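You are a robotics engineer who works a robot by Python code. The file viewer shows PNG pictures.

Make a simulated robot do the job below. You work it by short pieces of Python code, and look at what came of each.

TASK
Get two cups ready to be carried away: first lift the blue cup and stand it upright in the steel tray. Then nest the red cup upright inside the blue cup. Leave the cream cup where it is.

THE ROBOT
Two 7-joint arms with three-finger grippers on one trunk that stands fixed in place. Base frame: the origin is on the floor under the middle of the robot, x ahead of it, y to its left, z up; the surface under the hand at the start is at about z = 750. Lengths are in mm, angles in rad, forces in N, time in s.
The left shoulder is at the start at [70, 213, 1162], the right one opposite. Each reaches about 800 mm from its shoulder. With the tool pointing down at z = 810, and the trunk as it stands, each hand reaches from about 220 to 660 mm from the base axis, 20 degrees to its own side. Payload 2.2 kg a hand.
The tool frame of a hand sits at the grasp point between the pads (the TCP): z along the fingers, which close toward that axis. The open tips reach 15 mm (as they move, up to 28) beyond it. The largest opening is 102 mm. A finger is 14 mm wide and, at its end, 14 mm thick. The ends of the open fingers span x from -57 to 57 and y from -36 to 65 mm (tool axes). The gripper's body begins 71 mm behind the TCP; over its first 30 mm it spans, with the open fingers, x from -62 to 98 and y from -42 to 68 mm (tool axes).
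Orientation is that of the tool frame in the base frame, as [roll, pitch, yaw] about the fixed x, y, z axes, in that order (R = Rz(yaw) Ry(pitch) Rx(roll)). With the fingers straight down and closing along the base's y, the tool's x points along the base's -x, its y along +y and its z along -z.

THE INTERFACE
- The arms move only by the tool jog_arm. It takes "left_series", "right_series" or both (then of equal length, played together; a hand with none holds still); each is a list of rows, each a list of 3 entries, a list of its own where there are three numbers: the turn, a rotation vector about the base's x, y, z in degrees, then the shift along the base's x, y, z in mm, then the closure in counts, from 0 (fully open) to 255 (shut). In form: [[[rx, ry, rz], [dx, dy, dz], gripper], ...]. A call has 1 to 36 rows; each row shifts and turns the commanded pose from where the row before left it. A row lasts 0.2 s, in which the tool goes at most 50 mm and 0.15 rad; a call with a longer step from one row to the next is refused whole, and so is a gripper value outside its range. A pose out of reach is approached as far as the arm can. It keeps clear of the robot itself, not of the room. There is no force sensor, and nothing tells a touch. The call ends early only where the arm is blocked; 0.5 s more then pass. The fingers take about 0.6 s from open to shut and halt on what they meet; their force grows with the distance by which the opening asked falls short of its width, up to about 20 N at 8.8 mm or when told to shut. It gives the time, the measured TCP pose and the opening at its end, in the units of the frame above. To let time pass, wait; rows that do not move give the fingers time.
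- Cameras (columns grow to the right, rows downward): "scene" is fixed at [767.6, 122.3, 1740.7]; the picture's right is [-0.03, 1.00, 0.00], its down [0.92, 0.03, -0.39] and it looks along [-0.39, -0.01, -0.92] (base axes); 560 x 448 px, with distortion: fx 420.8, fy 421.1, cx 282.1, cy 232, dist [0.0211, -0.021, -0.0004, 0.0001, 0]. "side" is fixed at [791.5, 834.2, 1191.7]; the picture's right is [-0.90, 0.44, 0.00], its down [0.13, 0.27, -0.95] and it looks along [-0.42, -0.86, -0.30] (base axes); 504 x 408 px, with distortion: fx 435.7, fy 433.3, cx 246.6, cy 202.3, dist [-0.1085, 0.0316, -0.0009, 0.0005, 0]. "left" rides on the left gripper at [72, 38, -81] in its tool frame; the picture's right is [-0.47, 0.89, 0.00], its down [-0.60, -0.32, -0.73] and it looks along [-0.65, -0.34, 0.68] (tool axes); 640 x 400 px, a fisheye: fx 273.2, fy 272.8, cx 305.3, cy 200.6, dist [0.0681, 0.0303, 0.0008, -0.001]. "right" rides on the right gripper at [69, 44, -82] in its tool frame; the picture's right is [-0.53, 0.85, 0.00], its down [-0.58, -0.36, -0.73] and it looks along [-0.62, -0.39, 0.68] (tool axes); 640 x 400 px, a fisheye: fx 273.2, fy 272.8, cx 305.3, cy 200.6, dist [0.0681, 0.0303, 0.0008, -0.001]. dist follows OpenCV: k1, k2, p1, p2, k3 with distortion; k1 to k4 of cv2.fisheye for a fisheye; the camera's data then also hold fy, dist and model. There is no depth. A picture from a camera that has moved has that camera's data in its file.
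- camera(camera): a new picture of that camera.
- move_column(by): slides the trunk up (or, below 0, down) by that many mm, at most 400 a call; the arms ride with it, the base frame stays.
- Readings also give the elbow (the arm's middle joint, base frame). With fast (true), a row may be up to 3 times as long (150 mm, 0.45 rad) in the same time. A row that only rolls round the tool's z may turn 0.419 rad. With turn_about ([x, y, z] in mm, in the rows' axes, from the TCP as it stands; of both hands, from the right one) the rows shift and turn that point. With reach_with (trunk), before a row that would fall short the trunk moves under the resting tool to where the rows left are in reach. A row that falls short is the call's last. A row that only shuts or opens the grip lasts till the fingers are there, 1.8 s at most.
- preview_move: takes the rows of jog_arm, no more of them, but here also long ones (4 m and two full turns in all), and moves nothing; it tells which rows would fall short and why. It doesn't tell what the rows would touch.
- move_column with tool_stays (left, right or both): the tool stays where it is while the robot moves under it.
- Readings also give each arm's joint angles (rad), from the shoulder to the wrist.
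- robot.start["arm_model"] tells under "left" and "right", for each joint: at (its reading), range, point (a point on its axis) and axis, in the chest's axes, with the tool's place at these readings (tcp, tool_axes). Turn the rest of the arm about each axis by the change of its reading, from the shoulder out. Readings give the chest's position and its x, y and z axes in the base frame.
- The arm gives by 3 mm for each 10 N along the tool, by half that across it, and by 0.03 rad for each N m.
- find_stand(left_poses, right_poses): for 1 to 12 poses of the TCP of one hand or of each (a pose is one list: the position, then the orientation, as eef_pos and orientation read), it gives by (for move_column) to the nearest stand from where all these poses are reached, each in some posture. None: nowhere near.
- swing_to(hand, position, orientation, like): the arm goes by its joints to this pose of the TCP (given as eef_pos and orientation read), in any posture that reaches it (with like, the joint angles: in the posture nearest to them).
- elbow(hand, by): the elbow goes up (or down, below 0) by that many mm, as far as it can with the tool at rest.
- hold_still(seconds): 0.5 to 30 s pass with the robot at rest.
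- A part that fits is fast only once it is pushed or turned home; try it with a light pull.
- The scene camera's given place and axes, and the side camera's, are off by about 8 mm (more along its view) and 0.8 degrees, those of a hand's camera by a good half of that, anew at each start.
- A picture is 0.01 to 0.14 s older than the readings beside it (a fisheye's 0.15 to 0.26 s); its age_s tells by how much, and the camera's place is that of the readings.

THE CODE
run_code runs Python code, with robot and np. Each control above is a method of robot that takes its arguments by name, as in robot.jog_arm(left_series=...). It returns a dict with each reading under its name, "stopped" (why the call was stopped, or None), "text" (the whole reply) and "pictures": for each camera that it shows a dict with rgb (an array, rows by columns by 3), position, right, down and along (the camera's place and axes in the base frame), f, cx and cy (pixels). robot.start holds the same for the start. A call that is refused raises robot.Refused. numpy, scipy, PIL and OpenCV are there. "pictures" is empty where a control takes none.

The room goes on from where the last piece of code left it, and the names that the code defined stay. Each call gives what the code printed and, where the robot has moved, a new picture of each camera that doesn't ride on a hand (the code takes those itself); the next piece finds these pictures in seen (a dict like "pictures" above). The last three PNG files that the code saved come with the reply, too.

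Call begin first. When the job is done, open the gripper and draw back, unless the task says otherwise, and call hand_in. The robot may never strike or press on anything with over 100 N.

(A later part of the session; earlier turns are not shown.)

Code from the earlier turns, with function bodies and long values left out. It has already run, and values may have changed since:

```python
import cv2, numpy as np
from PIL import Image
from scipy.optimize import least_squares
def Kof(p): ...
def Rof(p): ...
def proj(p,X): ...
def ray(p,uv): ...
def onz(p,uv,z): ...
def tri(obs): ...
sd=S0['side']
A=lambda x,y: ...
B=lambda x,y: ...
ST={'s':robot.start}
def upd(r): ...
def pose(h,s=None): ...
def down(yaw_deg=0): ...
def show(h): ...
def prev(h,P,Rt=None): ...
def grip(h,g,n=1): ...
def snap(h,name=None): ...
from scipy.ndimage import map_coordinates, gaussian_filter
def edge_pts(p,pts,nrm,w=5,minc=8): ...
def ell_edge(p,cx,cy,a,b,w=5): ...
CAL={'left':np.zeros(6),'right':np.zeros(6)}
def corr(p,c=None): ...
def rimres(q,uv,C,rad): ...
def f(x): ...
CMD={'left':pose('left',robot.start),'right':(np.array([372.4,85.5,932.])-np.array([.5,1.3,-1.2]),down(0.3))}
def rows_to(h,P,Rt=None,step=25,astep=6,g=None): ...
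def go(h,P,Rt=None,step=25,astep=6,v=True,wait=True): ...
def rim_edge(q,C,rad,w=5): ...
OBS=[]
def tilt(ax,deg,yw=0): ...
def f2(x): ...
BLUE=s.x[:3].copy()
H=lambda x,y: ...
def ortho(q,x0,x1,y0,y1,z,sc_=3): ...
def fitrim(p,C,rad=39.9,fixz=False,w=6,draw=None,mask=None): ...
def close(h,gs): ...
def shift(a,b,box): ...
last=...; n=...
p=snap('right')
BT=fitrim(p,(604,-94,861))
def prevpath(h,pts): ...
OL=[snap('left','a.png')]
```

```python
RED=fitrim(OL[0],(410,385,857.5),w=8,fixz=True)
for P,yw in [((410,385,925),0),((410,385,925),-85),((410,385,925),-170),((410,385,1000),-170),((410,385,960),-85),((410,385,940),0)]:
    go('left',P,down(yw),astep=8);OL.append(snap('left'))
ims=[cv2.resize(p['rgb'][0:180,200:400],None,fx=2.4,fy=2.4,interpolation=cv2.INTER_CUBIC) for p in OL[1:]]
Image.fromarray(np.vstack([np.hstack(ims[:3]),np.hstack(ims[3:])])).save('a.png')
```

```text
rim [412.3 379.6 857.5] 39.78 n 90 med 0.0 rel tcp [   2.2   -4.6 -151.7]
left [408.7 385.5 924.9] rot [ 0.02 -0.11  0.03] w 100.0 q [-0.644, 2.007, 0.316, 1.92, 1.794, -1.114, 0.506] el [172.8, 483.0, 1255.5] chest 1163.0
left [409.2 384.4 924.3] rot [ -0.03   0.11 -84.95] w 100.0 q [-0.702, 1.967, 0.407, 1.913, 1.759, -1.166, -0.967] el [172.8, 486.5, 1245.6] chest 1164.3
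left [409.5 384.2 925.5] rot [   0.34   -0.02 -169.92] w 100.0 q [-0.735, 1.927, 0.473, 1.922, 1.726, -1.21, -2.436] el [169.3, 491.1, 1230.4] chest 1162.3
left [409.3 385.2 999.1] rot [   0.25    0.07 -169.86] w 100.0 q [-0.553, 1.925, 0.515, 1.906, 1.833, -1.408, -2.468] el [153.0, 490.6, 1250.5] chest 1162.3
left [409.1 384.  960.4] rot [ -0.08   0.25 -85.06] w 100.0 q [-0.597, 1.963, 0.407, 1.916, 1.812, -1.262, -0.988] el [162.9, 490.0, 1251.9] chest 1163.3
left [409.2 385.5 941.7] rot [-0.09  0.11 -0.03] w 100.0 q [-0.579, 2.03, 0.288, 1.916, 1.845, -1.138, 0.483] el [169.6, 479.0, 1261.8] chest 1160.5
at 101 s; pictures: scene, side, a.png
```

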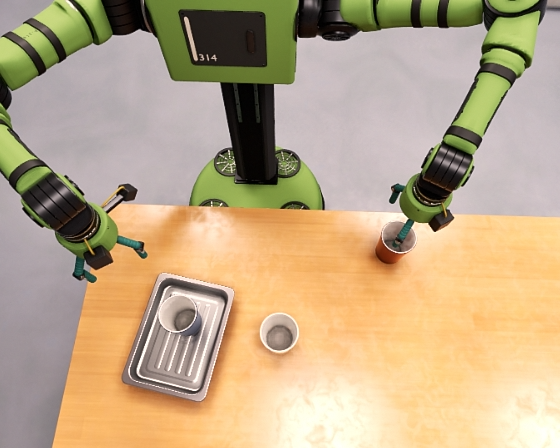

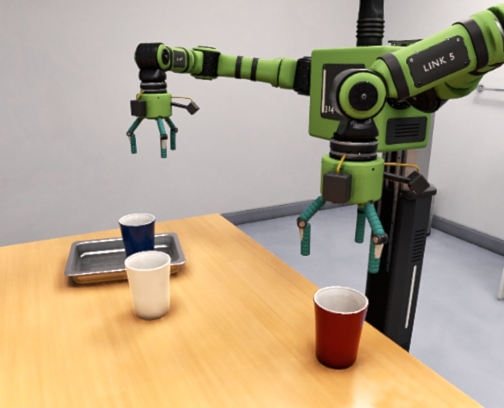

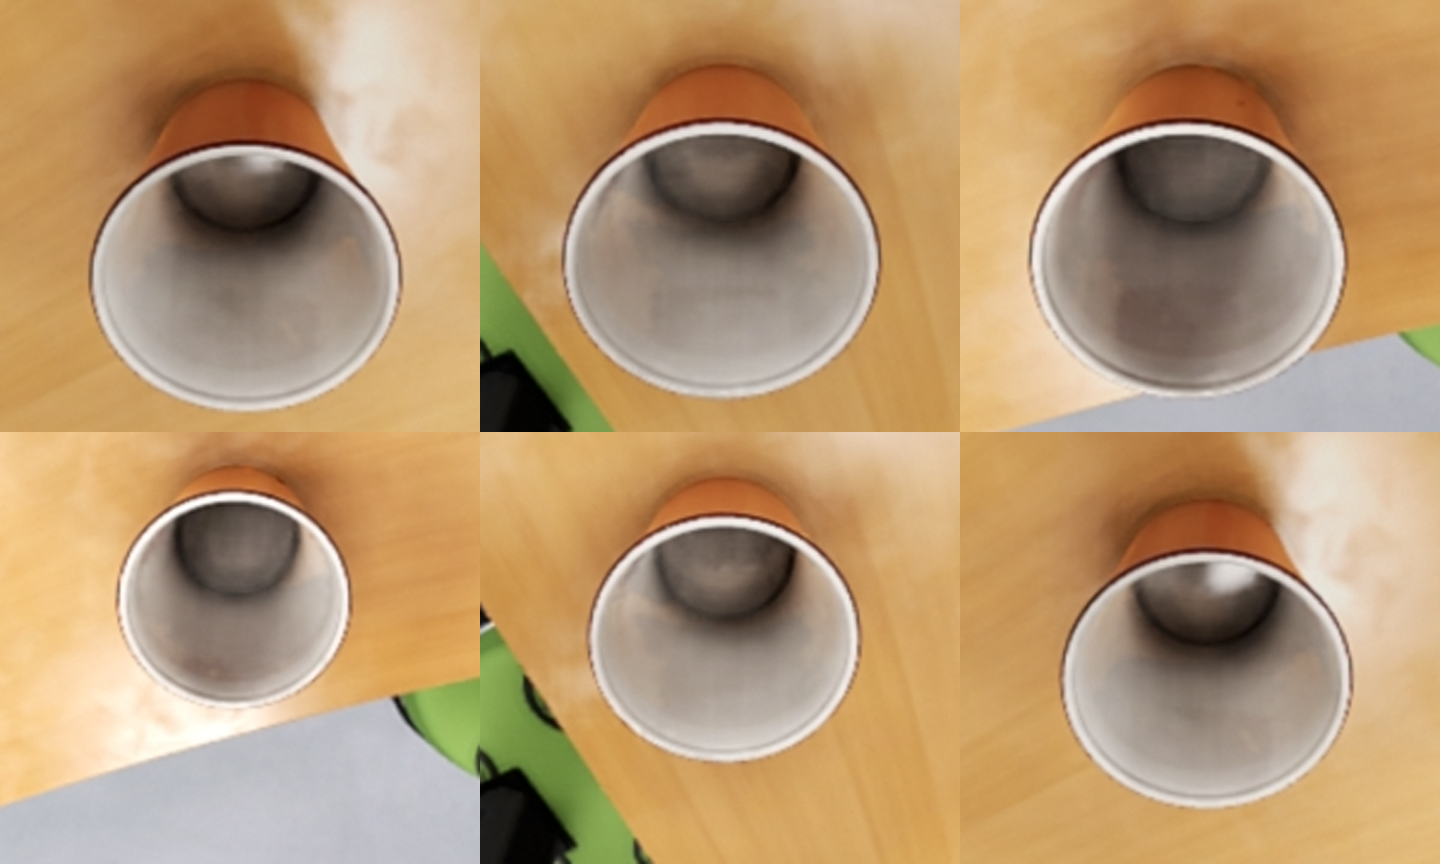

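```python
OBS_R=OBS;OBS=[]
for p in OL:
    C=fitrim(p,RED,w=9);OBS.append((p,rim_edge(corr(p),C,39.9,3)))
def f3(x): return np.r_[f2(x),(x[2]-857.3)/2,(x[3]-39.9)/.7]
s=least_squares(f3,np.r_[RED,40,np.zeros(6+3*len(OBS))]);print(s.x[:10].round(2));print(s.x[10:].reshape(-1,3).round(1))
CAL['left']=s.x[4:10].copy();RED=s.x[:3].copy()
go('left',(RED[0]+.5,RED[1],882),down(0),step=12)
p=snap('left');fitrim(p,RED,draw='a.png')
```

```text
rim [412.5 379.5 856.8] 39.9 n 90 med 0.02 rel tcp [   2.4   -4.7 -152.4]
rim [412.5 380.4 858.9] 39.9 n 90 med 0.13 rel tcp [  3.8  -5.1 -66. ]
rim [407.4 385.1 858.1] 39.9 n 90 med 0.14 rel tcp [ -1.8   0.7 -66.2]
rim [410.3 391.1 857.3] 39.9 n 81 med 0.13 rel tcp [  0.8   6.9 -68.2]
rim [410.5 393.1 856.8] 39.9 n 78 med 0.03 rel tcp [   1.2    7.9 -142.3]
rim [406.1 383.9 856.8] 39.9 n 90 med 0.16 rel tcp [  -3.    -0.1 -103.6]
rim [413.9 379.2 857.4] 39.9 n 90 med 0.15 rel tcp [  4.7  -6.3 -84.3]
[412.37 385.91 857.61  39.48   3.06  -2.19  -0.58  -0.24  -0.44  -0.38]
[[ 0.6 -0.2  0.2]
 [ 0.4 -0.2 -0.6]
 [-0.7 -0.3 -0.1]
 [ 0.2  0.3  0.3]
 [-0.  -0.8 -0. ]
 [ 0.1  0.6  0.2]
 [-0.6  0.6 -0. ]]
left [411.8 384.7 882.8] rot [-0.09  0.11 -0.03] w 100.0 q [-0.784, 2.063, 0.304, 1.876, 1.787, -0.97, 0.504] el [197.5, 473.7, 1250.5] chest 1160.5
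rim [413.5 385.4 856.2] 39.9 n 90 med 0.01 rel tcp [  1.7   0.7 -26.6]
at 103 s; pictures: scene, side, a.png
```

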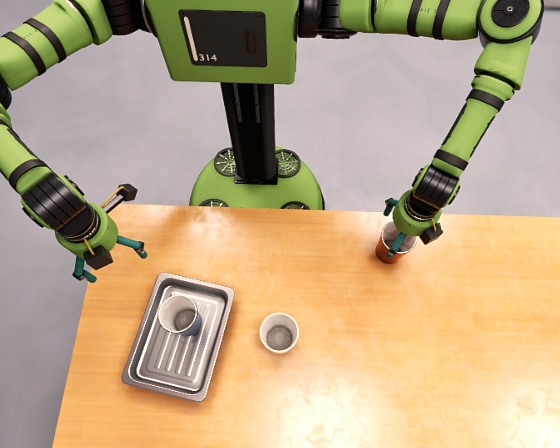

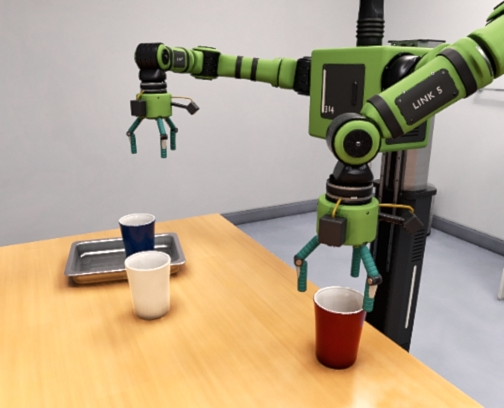

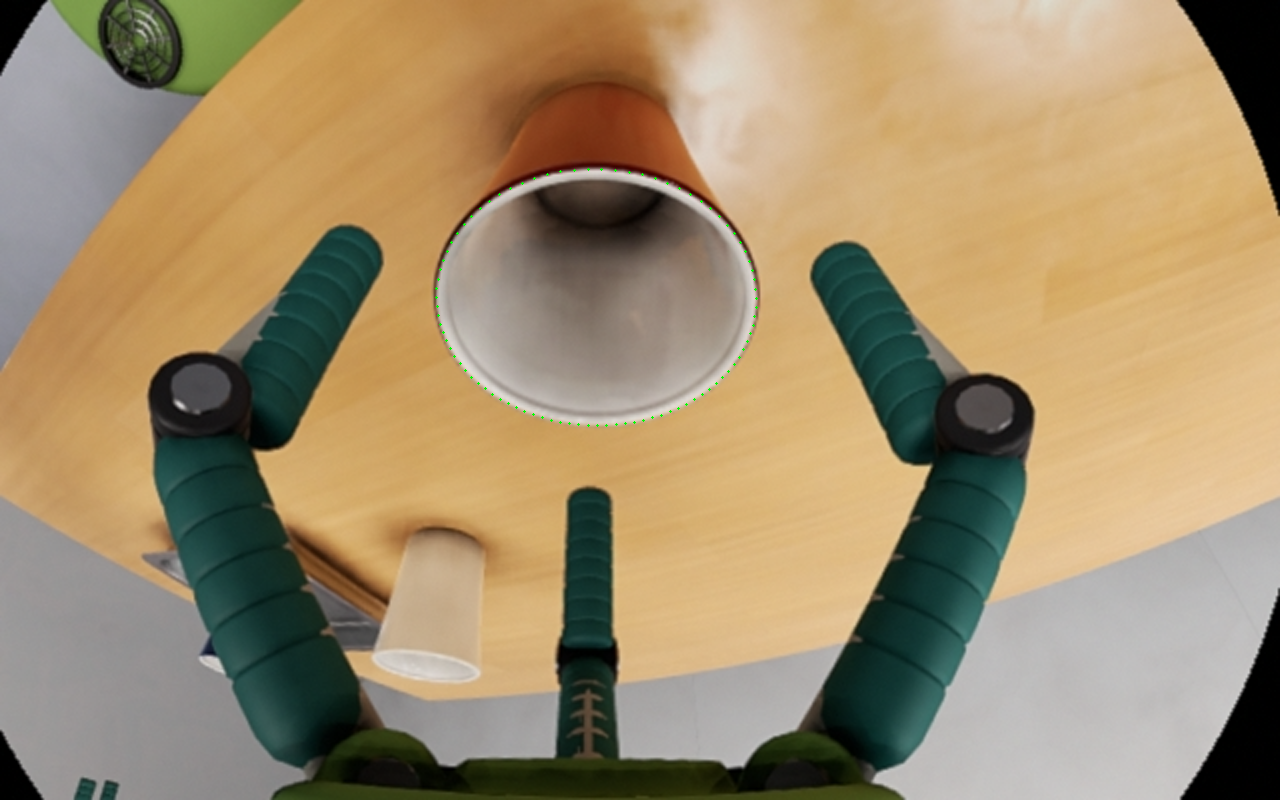

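```python
prevpath('left',[((413.8,386.3,850),down(0)),((413.8,386.3,890),down(0)),((385,200,890),down(0)),((385,200,848),down(0)),((385,200,920),down(0)),((410,385,1050),down(0))])
go('left',(413.8,386.3,850),down(0),step=8)
p=snap('left');fitrim(p,RED)
close('left',[20,35,45,55,65,75,75])
p=snap('left');fitrim(p,RED)
go('left',(413.8,386.3,890),down(0),step=8)
p=snap('left');fitrim(p,RED+[0,0,40],draw='a.png')
```

```text
16 every row is in reach
left [413.  386.3 851. ] rot [-0.09  0.11 -0.03] w 100.0 q [-0.906, 2.093, 0.321, 1.841, 1.763, -0.878, 0.518] el [211.3, 469.0, 1238.7] chest 1160.5
rim [414.5 384.  856.4] 39.9 n 90 med 0.08 rel tcp [ 1.5 -2.3  5.4]
left [412.5 386.2 851.2] rot [-0.09  0.11 -0.03] w 77.2 q [-0.904, 2.091, 0.319, 1.843, 1.761, -0.878, 0.518] el [211.3, 469.0, 1238.7] chest 1160.5
rim [415.6 383.7 856.3] 39.9 n 87 med 0.09 rel tcp [ 3.1 -2.5  5.1]
left [413.2 386.7 890.1] rot [-0.09  0.23 -0.03] w 77.2 q [-0.759, 2.058, 0.304, 1.876, 1.798, -0.995, 0.492] el [192.9, 477.6, 1250.7] chest 1160.5
rim [414.9 386.8 895.6] 39.9 n 87 med 0.09 rel tcp [1.7 0.1 5.5]
at 109 s; pictures: scene, side, a.png
```

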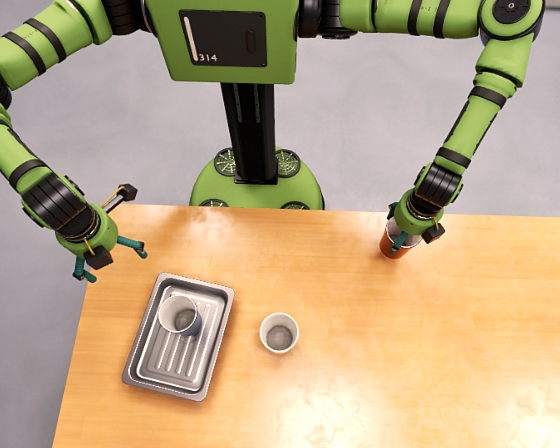

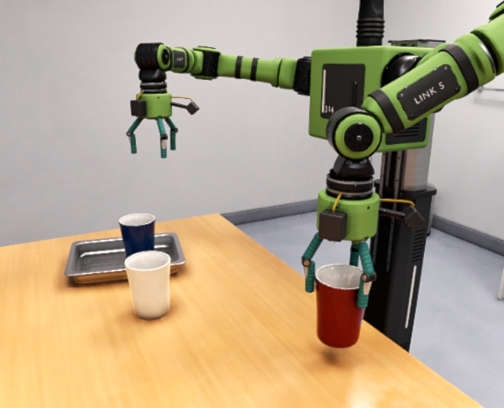

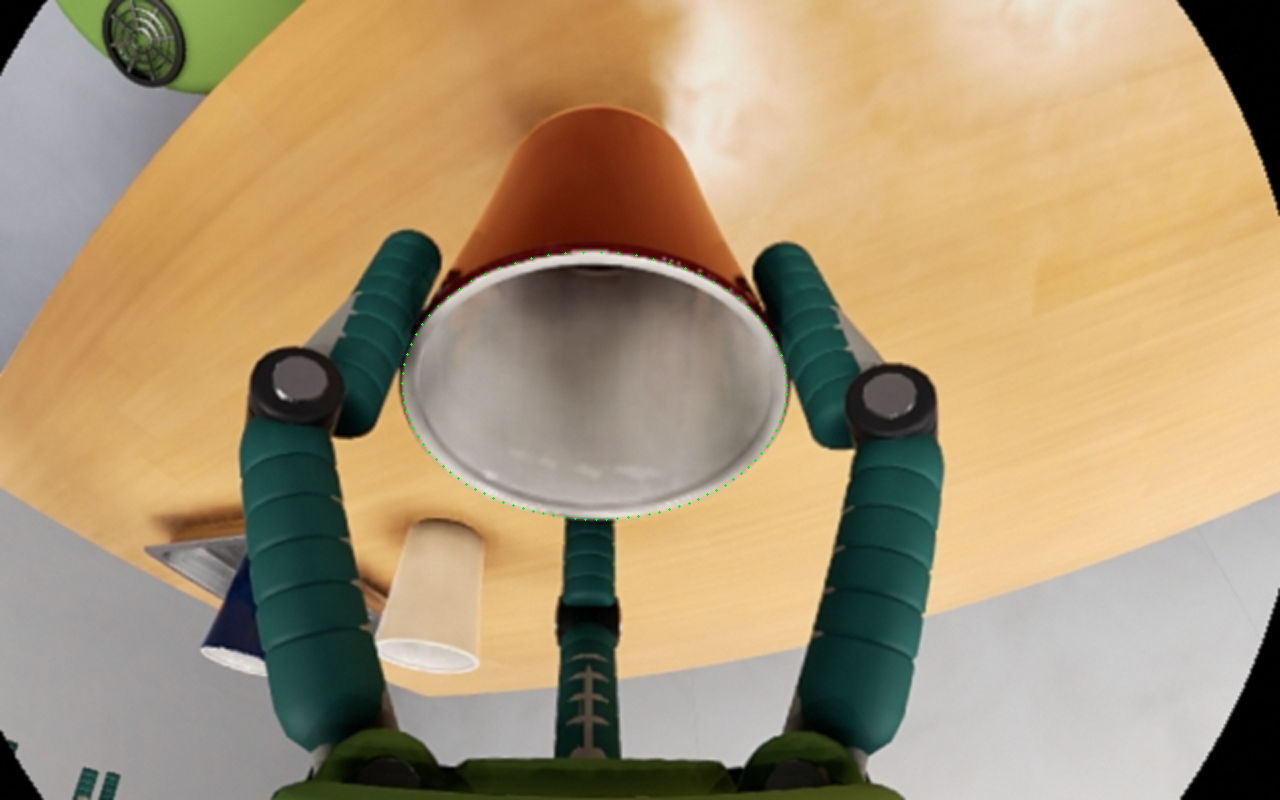

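```python
go('left',(385,200,890),down(0),step=15)
go('left',(385,200,857),down(0),step=8)
last=snap('left')
for z in (853,851,849.5):
    go('left',(385,200,z),down(0),step=2);n=snap('left')
    print(z,'bg',shift(last,n,(50,5,190,80)),'cup',shift(last,n,(250,110,350,150)));last=n
Image.fromarray(n['rgb']).resize((1280,800),Image.LANCZOS).save('a.png')
```

```text
left [386.  198.4 890.4] rot [-0.09  0.23 -0.03] w 77.2 q [-0.97, 2.457, 0.595, 2.168, 1.695, -0.866, 1.208] el [284.0, 391.9, 1283.0] chest 1163.0
left [385.2 199.  856.9] rot [-0.09  0.23 -0.03] w 77.2 q [-1.059, 2.491, 0.567, 2.138, 1.6, -0.799, 1.265] el [300.4, 385.8, 1265.7] chest 1163.0
left [384.6 201.4 854.2] rot [-0.09  0.23 -0.03] w 77.2 q [-1.07, 2.494, 0.564, 2.136, 1.588, -0.792, 1.272] el [300.2, 383.5, 1264.1] chest 1163.0
853 bg [-0.19  0.95] cup [0.01 0.02]
left [385.4 201.2 852.8] rot [-0.09  0.23 -0.03] w 77.2 q [-1.075, 2.494, 0.562, 2.133, 1.585, -0.789, 1.274] el [301.9, 384.3, 1261.9] chest 1163.0
851 bg [-0.74 -0.14] cup [0.02 0.02]
left [385.5 200.2 850.9] rot [-0.09  0.11 -0.03] w 77.2 q [-1.079, 2.496, 0.56, 2.133, 1.58, -0.785, 1.278] el [302.5, 384.0, 1261.2] chest 1163.0
849.5 bg [-0.41 -0.16] cup [0.01 0.03]
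at 118 s; pictures: scene, side, a.png
```

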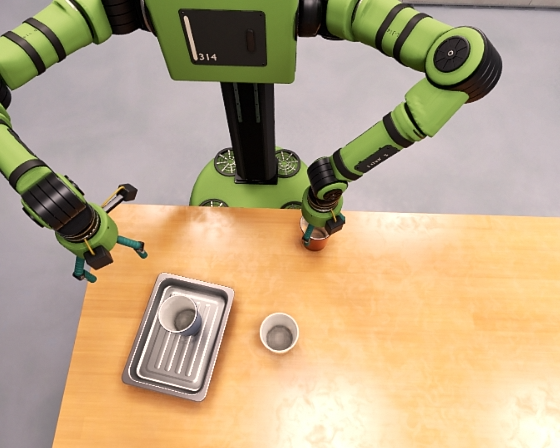

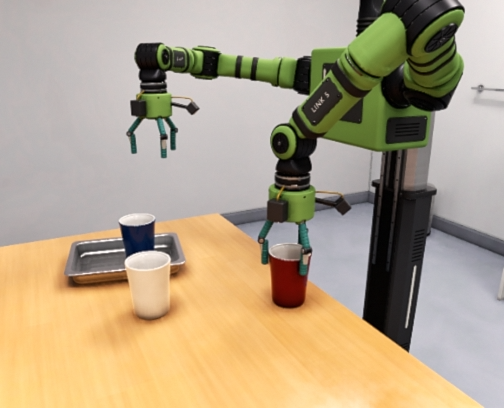

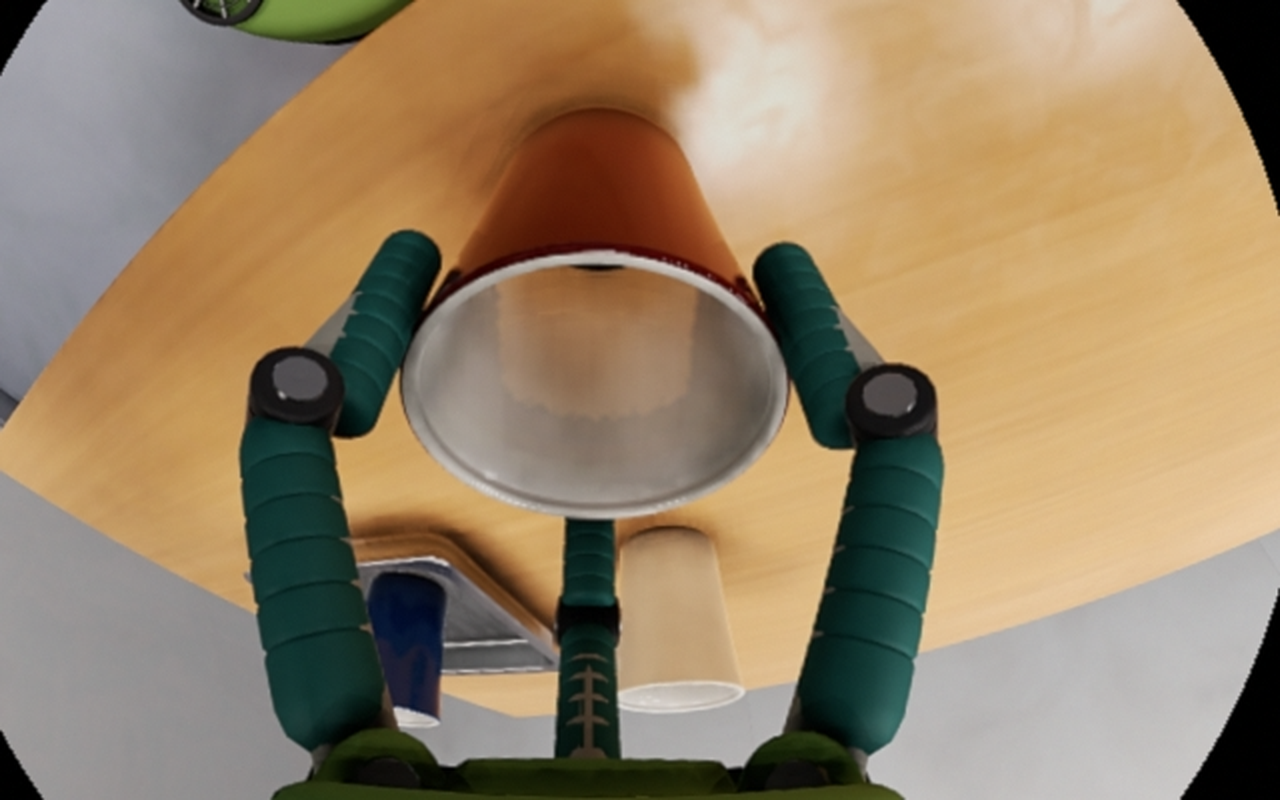

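```python
close('left',[60,45,30,15,0,0])
go('left',(385,200,915),down(0),step=10)
p=snap('left');R2=fitrim(p,(386,200,857))
go('left',(410,400,1050),down(0),step=25)
prevpath('right',[((385,200,960),down(0)),((385,200,850),down(0)),((385,200,1000),down(0)),((603,-95,1000),down(0)),((603,-95,880),down(0))])
```

```text
left [385.5 200.2 850.6] rot [-0.09  0.   -0.15] w 100.1 q [-1.079, 2.496, 0.56, 2.133, 1.576, -0.785, 1.279] el [303.9, 382.0, 1262.0] chest 1163.0
left [385.  200.3 914.6] rot [-0.09  0.   -0.15] w 100.1 q [-0.897, 2.426, 0.614, 2.194, 1.759, -0.922, 1.169] el [270.6, 397.7, 1293.6] chest 1162.0
rim [386.8 201.1 855.5] 39.9 n 90 med 0.02 rel tcp [  1.8   0.8 -59.1]
left [ 408.4  399.9 1050.2] rot [-0.15 -0.06 -0.03] w 100.1 q [-0.407, 1.953, 0.478, 1.826, 1.923, -1.522, 0.412] el [145.0, 488.2, 1266.3] chest 1163.5
29 every row is in reach
at 126 s; pictures: scene, side
```

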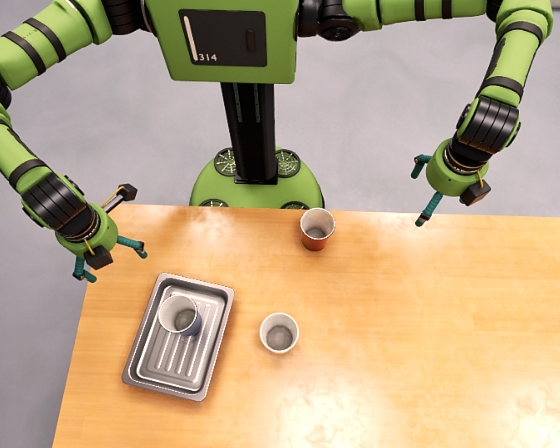

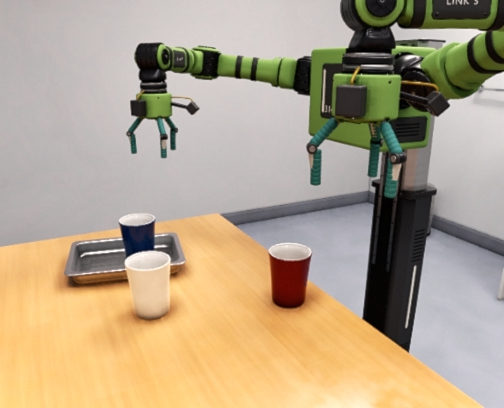

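```python
p=OBS_R[8][0];q=corr(p);C=fitrim(p,BLUE)
th=np.linspace(0,2*np.pi,180,endpoint=False)
def radial(q,C,z,rs):
    g=q['rgb'].astype(float).mean(2)
    return [map_coordinates(g,proj(q,np.c_[C[0]+r*np.cos(th),C[1]+r*np.sin(th),0*th+z])[:,::-1].T,order=1).mean() for r in rs]
rs=np.arange(33,44,.5);print(list(zip(rs,np.round(radial(q,C,C[2],rs)).astype(int).tolist())))
rs=np.arange(22,36,1);print(list(zip(rs,np.round(radial(q,C,756,rs)).astype(int).tolist())))
# silhouette of red in first side picture
im=cv2.resize(sd['rgb'][275:380,300:385],None,fx=9,fy=9,interpolation=cv2.INTER_CUBIC)
qs=dict(sd);off=B(1164,399)-proj(qs,RED)[0];qs['cx']+=off[0];qs['cy']+=off[1]
for z,r in [(857.5,41),(803,36),(752,31)]:
    for u in proj(qs,np.c_[RED[0]+r*np.cos(th),RED[1]+r*np.sin(th),0*th+z]): cv2.circle(im,tuple(int(round(v)) for v in (u-[300,275]+.5)*9-.5),1,(0,255,0),-1)
Image.fromarray(im).save('b.png')
go('right',(386,200,960),down(0),step=25)
p=snap('right');fitrim(p,R2)
go('right',(386,200,885),down(0),step=15)
p=snap('right');R2=fitrim(p,R2,draw='a.png')
```

```text
rim [381.5  91.4 856.5] 39.9 n 90 med 0.01 rel tcp [ -19.3   10.6 -104.3]
[(np.float64(33.0), 138), (np.float64(33.5), 140), (np.float64(34.0), 143), (np.float64(34.5), 146), (np.float64(35.0), 150), (np.float64(35.5), 152), (np.float64(36.0), 154), (np.float64(36.5), 154), (np.float64(37.0), 160), (np.float64(37.5), 171), (np.float64(38.0), 186), (np.float64(38.5), 196), (np.float64(39.0), 195), (np.float64(39.5), 177), (np.float64(40.0), 144), (np.float64(40.5), 117), (np.float64(41.0), 115), (np.float64(41.5), 126), (np.float64(42.0), 134), (np.float64(42.5), 136), (np.float64(43.0), 136), (np.float64(43.5), 136)]
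[(np.int64(22), 53), (np.int64(23), 52), (np.int64(24), 50), (np.int64(25), 45), (np.int64(26), 38), (np.int64(27), 33), (np.int64(28), 32), (np.int64(29), 40), (np.int64(30), 57), (np.int64(31), 76), (np.int64(32), 88), (np.int64(33), 96), (np.int64(34), 102), (np.int64(35), 108)]
right [384.4 200.7 959.3] rot [ 0.03 -0.06  0.09] w 99.5 q [1.653, -0.379, -1.628, 1.129, -1.463, 1.524, -1.641] el [339.3, -74.8, 1183.5] chest 1163.2
rim [385.1 200.8 855.8] 39.9 n 90 med 0.01 rel tcp [   0.7    0.1 -103.5]
right [387.1 200.9 884.2] rot [ 0.03 -0.06  0.09] w 99.5 q [1.513, -0.398, -1.751, 1.091, -1.545, 1.407, -1.653] el [334.0, -69.4, 1141.8] chest 1163.2
rim [386.  200.5 858.3] 39.9 n 90 med 0.01 rel tcp [ -1.1  -0.4 -25.9]
at 132 s; pictures: scene, side, b.png, a.png
```

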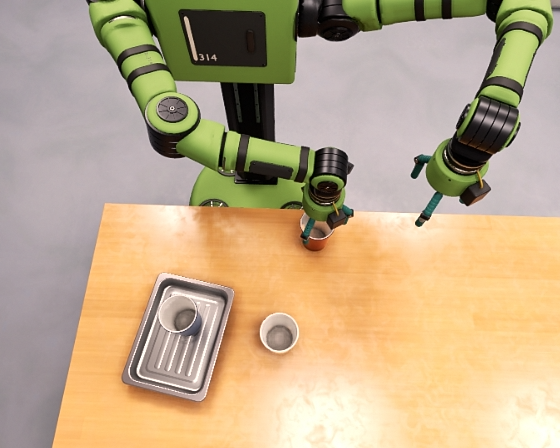

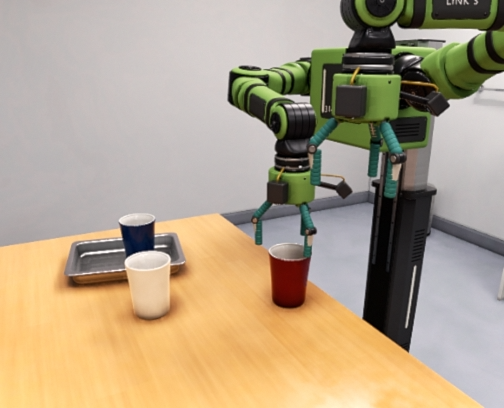

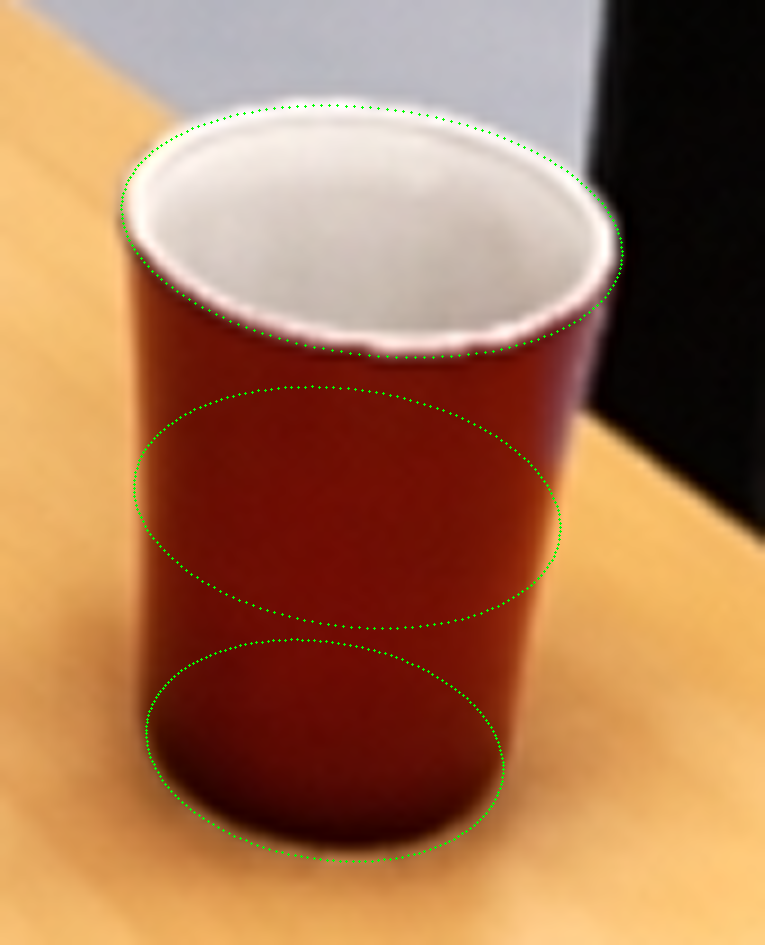

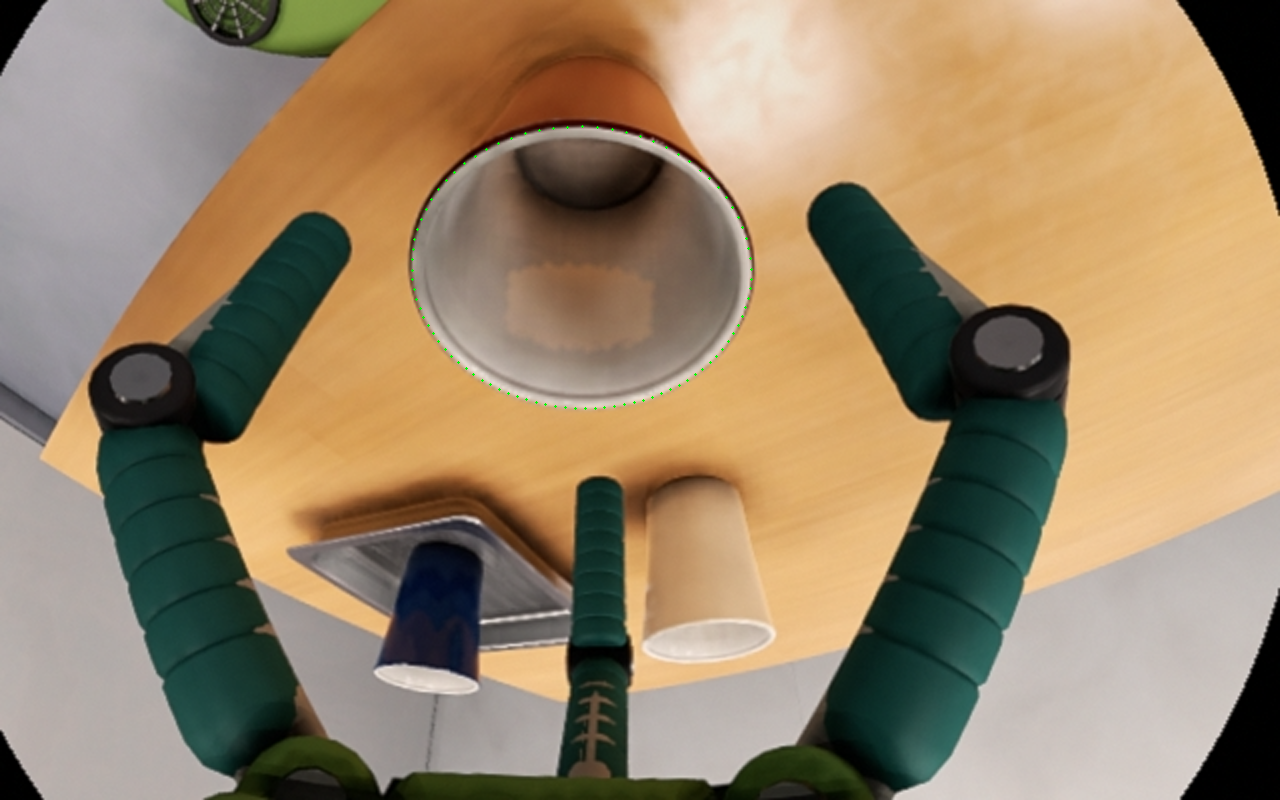

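```python
go('right',(385.3,199.7,859),down(0),step=8)
p=snap('right');fitrim(p,R2)
close('right',[20,35,45,55,65,75,75])
p=snap('right');fitrim(p,R2)
go('right',(385.3,199.7,900),down(0),step=8)
p=snap('right');fitrim(p,R2+[0,0,41],draw='a.png');HELD=p
```

```text
right [385.7 200.2 857.1] rot [0.03 0.06 0.09] w 99.5 q [1.463, -0.407, -1.792, 1.065, -1.571, 1.367, -1.662] el [332.1, -67.8, 1126.6] chest 1163.2
rim [386.4 199.2 857.3] 39.9 n 90 med 0.08 rel tcp [ 0.7 -1.   0.2]
right [385.6 200.1 857.4] rot [ 0.03 -0.06  0.09] w 77.5 q [1.464, -0.407, -1.792, 1.066, -1.571, 1.367, -1.66] el [332.1, -67.8, 1126.6] chest 1163.2
rim [387.  199.4 857.2] 39.9 n 90 med 0.09 rel tcp [ 1.4 -0.7 -0.2]
right [387.2 200.7 899. ] rot [ 0.03 -0.06  0.09] w 77.5 q [1.543, -0.387, -1.728, 1.114, -1.529, 1.428, -1.642] el [336.4, -72.7, 1151.8] chest 1163.2
rim [387.5 200.3 898.4] 39.9 n 90 med 0.09 rel tcp [ 0.3 -0.4 -0.6]
at 138 s; pictures: scene, side, a.png
```

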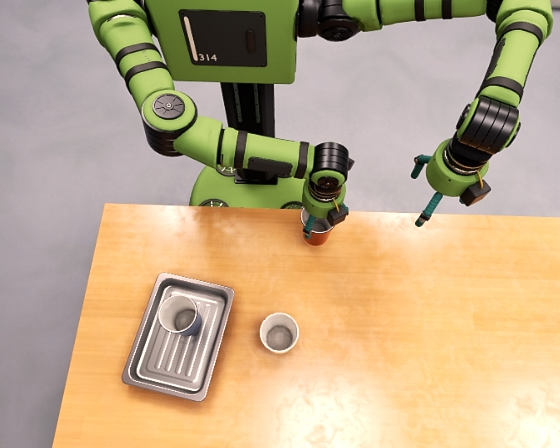

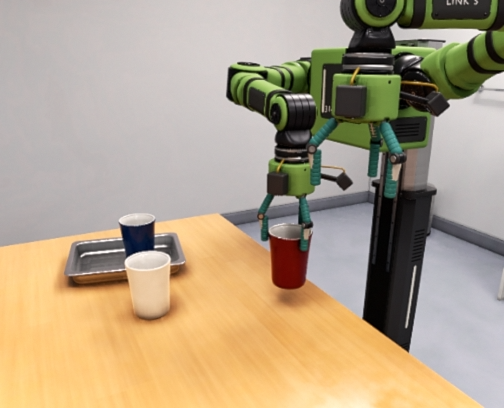

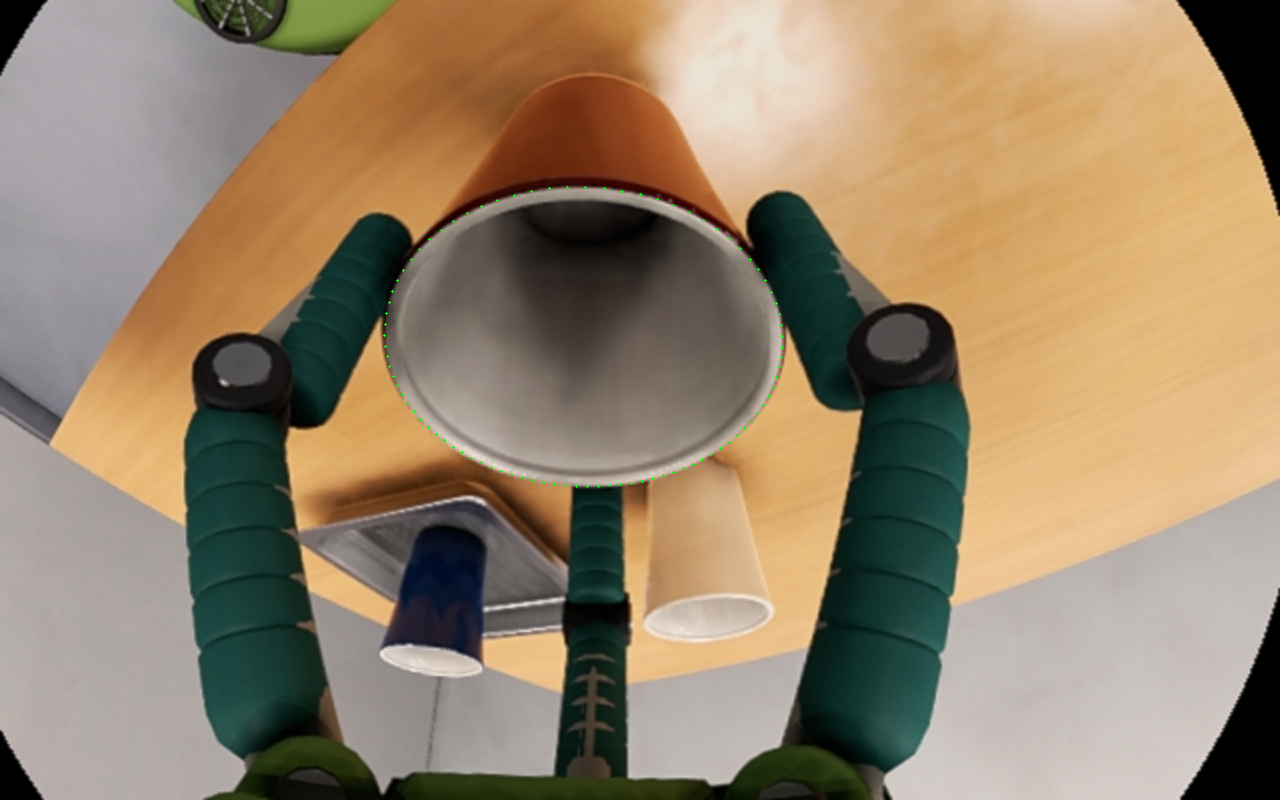

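```python
go('right',(390,180,1000),down(0),step=15,wait=False)
go('right',(602,-95,1000),down(0),step=18)
go('right',(602,-95,980),down(0),step=8)
p=snap('right');fitrim(p,pose('right')[0])
q=corr(p);im=cv2.resize(p['rgb'][0:200,170:420],None,fx=5,fy=5,interpolation=cv2.INTER_CUBIC)
for u in proj(q,BT+39.9*np.c_[np.cos(th),np.sin(th),0*th]): cv2.circle(im,tuple(int(round(v)) for v in (u-[170,0]+.5)*5-.5),1,(0,255,0),-1)
Image.fromarray(im).save('a.png')
v=robot.camera(camera='side')['pictures']['side']
Image.fromarray(v['rgb'][110:300,70:210]).resize((700,950),Image.LANCZOS).save('b.png')
```

```text
right [391.5 181.2 999.8] rot [ 0.03 -0.06  0.09] w 77.5 q [1.724, -0.307, -1.571, 1.201, -1.417, 1.581, -1.635] el [344.0, -96.2, 1204.6] chest 1163.2
right [602.5 -94.7 997.8] rot [0.03 0.06 0.09] w 77.5 q [1.677, 0.215, -1.604, 0.904, -1.482, 1.628, -2.454] el [369.3, -250.9, 1193.3] chest 1163.2
right [603.6 -96.  979.4] rot [0.03 0.06 0.09] w 77.5 q [1.646, 0.218, -1.613, 0.909, -1.496, 1.595, -2.452] el [368.0, -251.0, 1183.2] chest 1163.2
rim [602.8 -95.7 978.3] 39.9 n 90 med 0.09 rel tcp [-0.8  0.3 -1.1]
at 147 s; pictures: scene, side, a.png, b.png
```

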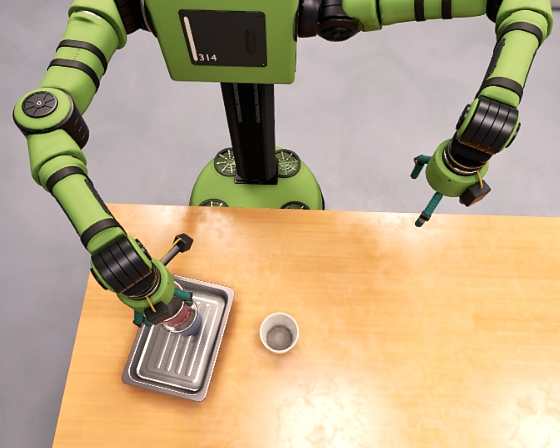

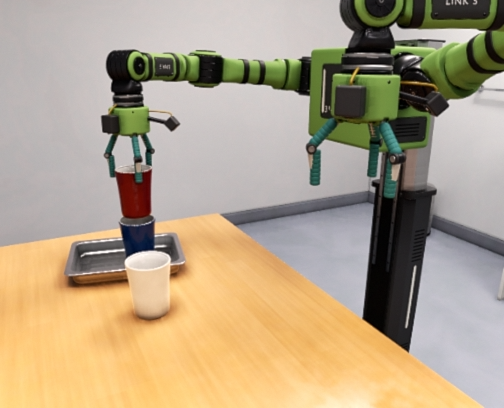

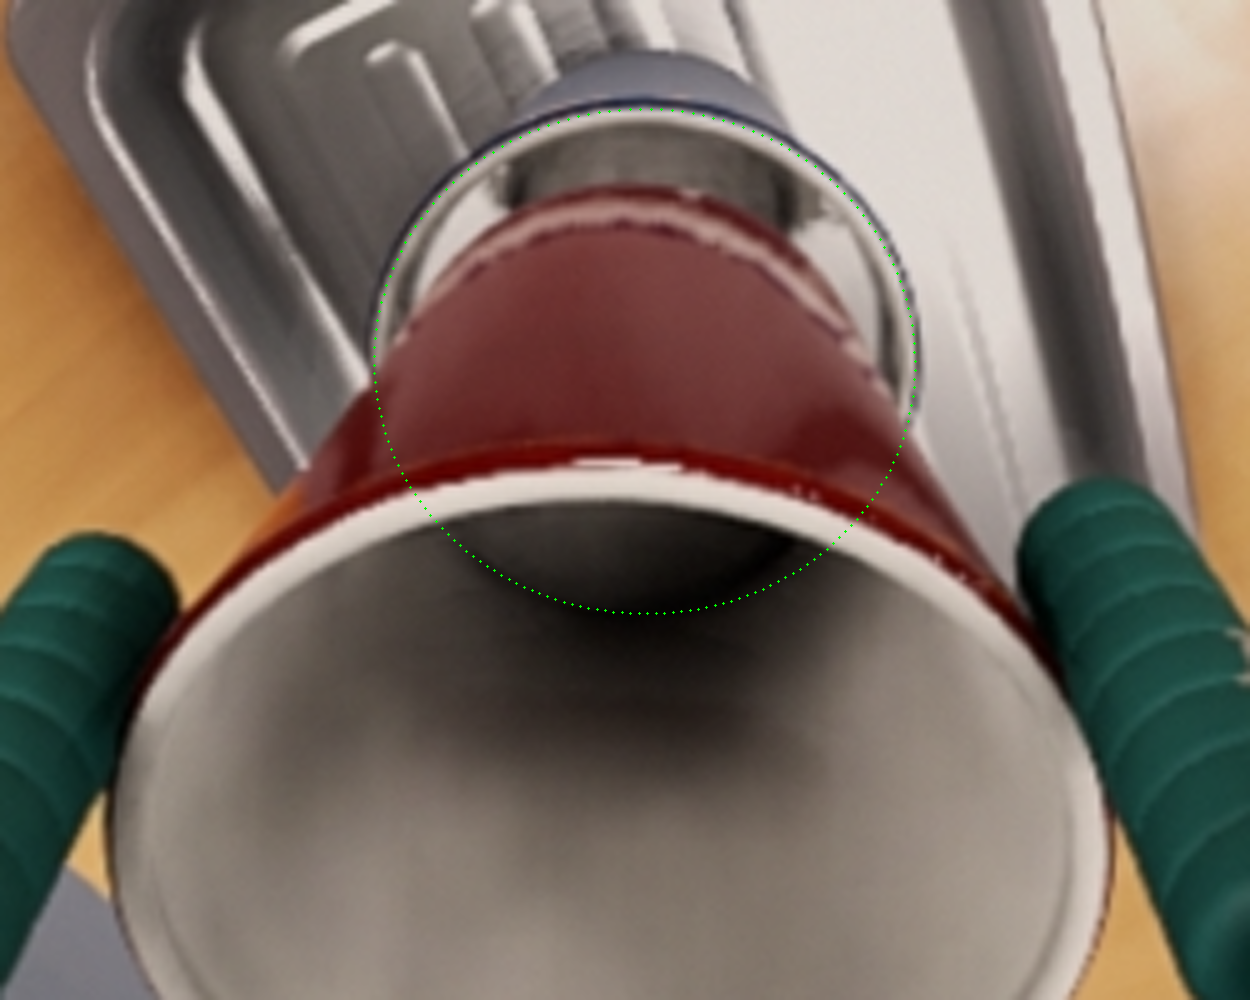

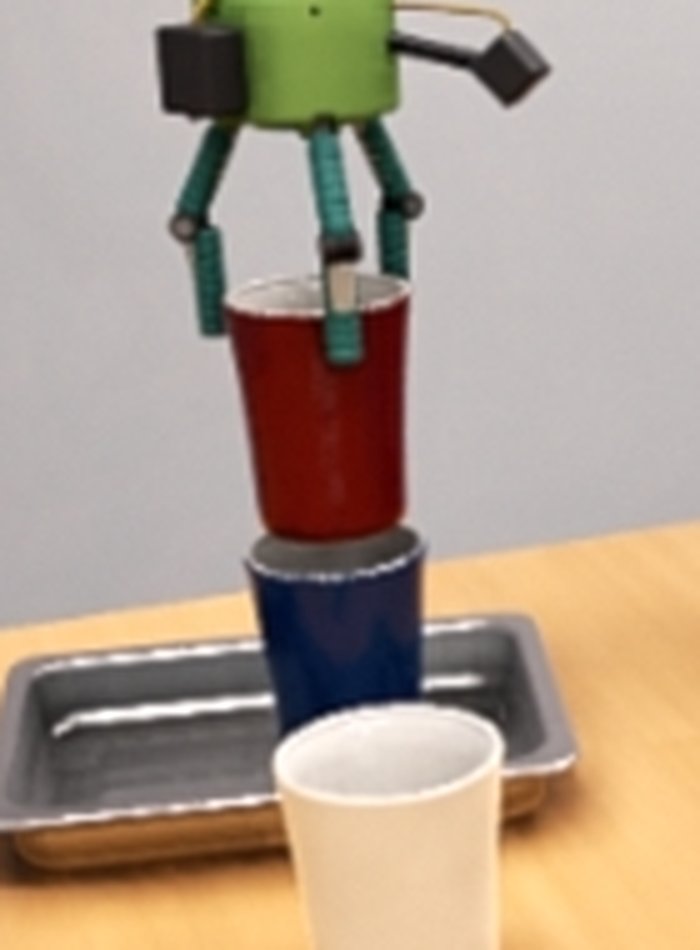

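```python
XY=(602.5,-94.5)
def crop(p,name):
    q=corr(p);im=cv2.resize(p['rgb'][0:200,170:420],None,fx=5,fy=5,interpolation=cv2.INTER_CUBIC)
    for u in proj(q,BT+39.9*np.c_[np.cos(th),np.sin(th),0*th]): cv2.circle(im,tuple(int(round(v)) for v in (u-[170,0]+.5)*5-.5),1,(0,255,0),-1)
    Image.fromarray(im).save(name)
go('right',(*XY,945),down(0),step=5);p=snap('right');fitrim(p,pose('right')[0])
go('right',(*XY,920),down(0),step=4);p=snap('right');fitrim(p,pose('right')[0]);crop(p,'a.png')
v=robot.camera(camera='side')['pictures']['side']
Image.fromarray(v['rgb'][110:300,70:210]).resize((700,950),Image.LANCZOS).save('b.png')
```

```text
right [604.5 -94.4 943. ] rot [0.03 0.06 0.09] w 77.5 q [1.587, 0.213, -1.632, 0.901, -1.522, 1.536, -2.457] el [369.6, -249.8, 1164.3] chest 1163.2
rim [605.  -94.8 941.5] 39.9 n 90 med 0.09 rel tcp [ 0.5 -0.4 -1.5]
right [603.1 -93.9 918.7] rot [-0.03  0.06  0.09] w 77.5 q [1.545, 0.208, -1.644, 0.895, -1.541, 1.494, -2.456] el [371.9, -244.7, 1152.1] chest 1163.2
rim [604.8 -93.  916.8] 39.9 n 90 med 0.08 rel tcp [ 1.7  0.9 -1.9]
at 151 s; pictures: scene, side, a.png, b.png
```

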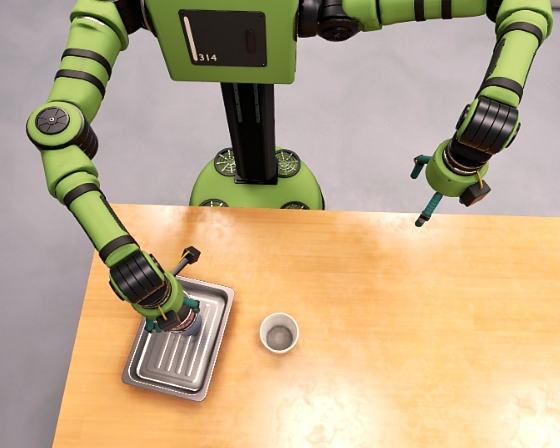

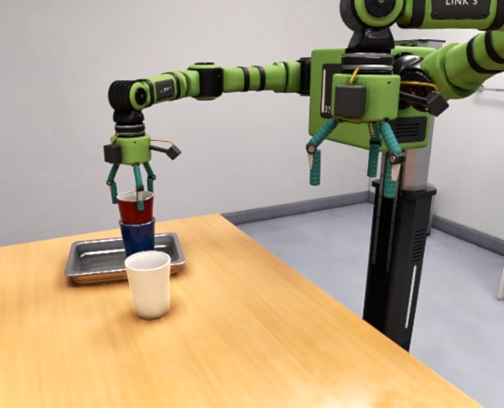

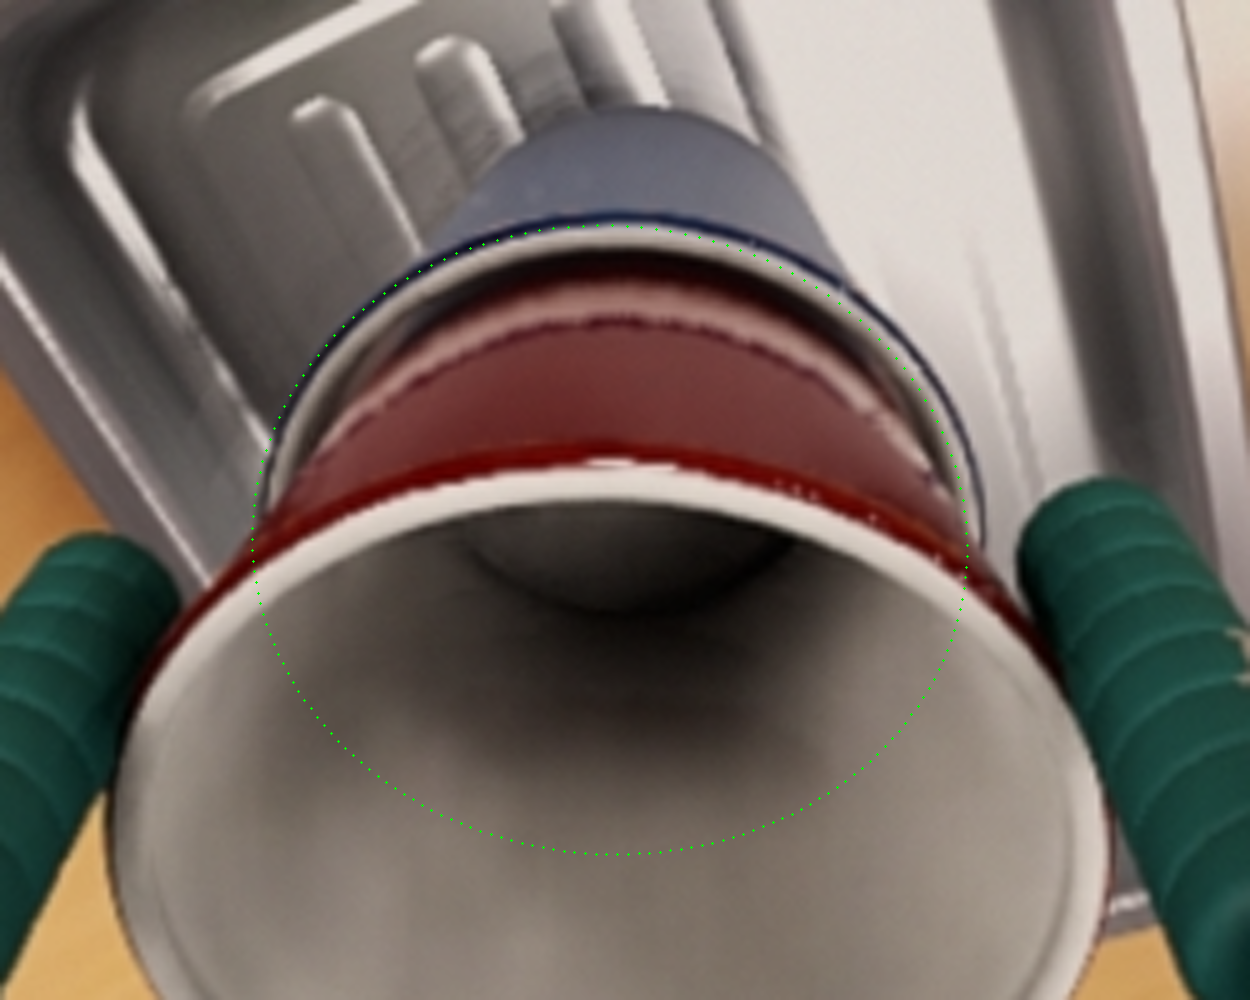

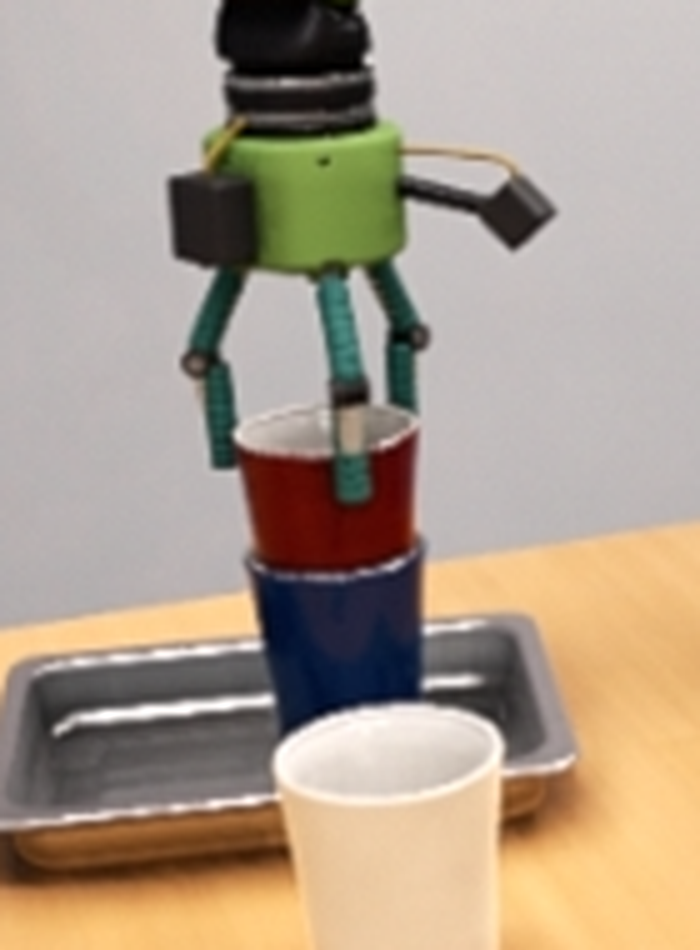

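```python
XY=(602.5,-94.3)
go('right',(*XY,908),down(0),step=3);last=snap('right')
for z in np.arange(905.5,884,-2.5):
    go('right',(*XY,z),down(0),step=2.5,v=False);n=snap('right')
    sh=shift(last,n,(95,5,175,70));sc2=shift(last,n,(250,85,340,110))
    print(z,pose('right')[0],ST['s']['right_grip_width'],'tray',sh,'cup',sc2,'blue',shift(last,n,(260,15,340,45)))
    last=n
    if np.linalg.norm(sh)<0.7 or np.linalg.norm(sc2)>0.6: break
fitrim(n,pose('right')[0]);crop(n,'a.png')
v=robot.camera(camera='side')['pictures']['side']
Image.fromarray(v['rgb'][110:300,70:210]).resize((700,950),Image.LANCZOS).save('b.png')
```

```text
right [603.2 -94.3 913.9] rot [-0.09 -0.34  0.15] w 77.5 q [1.536, 0.208, -1.648, 0.892, -1.548, 1.48, -2.459] el [370.4, -248.1, 1149.4] chest 1162.3
905.5 [603.3 -93.9 911.6] 77.5 tray [-1.4   0.77] cup [-0.04  3.15] blue [-0.17  0.5 ]
rim [603.6 -95.5 913.2] 39.9 n 90 med 0.1 rel tcp [ 0.3 -1.6  1.6]
at 154 s; pictures: scene, side, a.png, b.png
```

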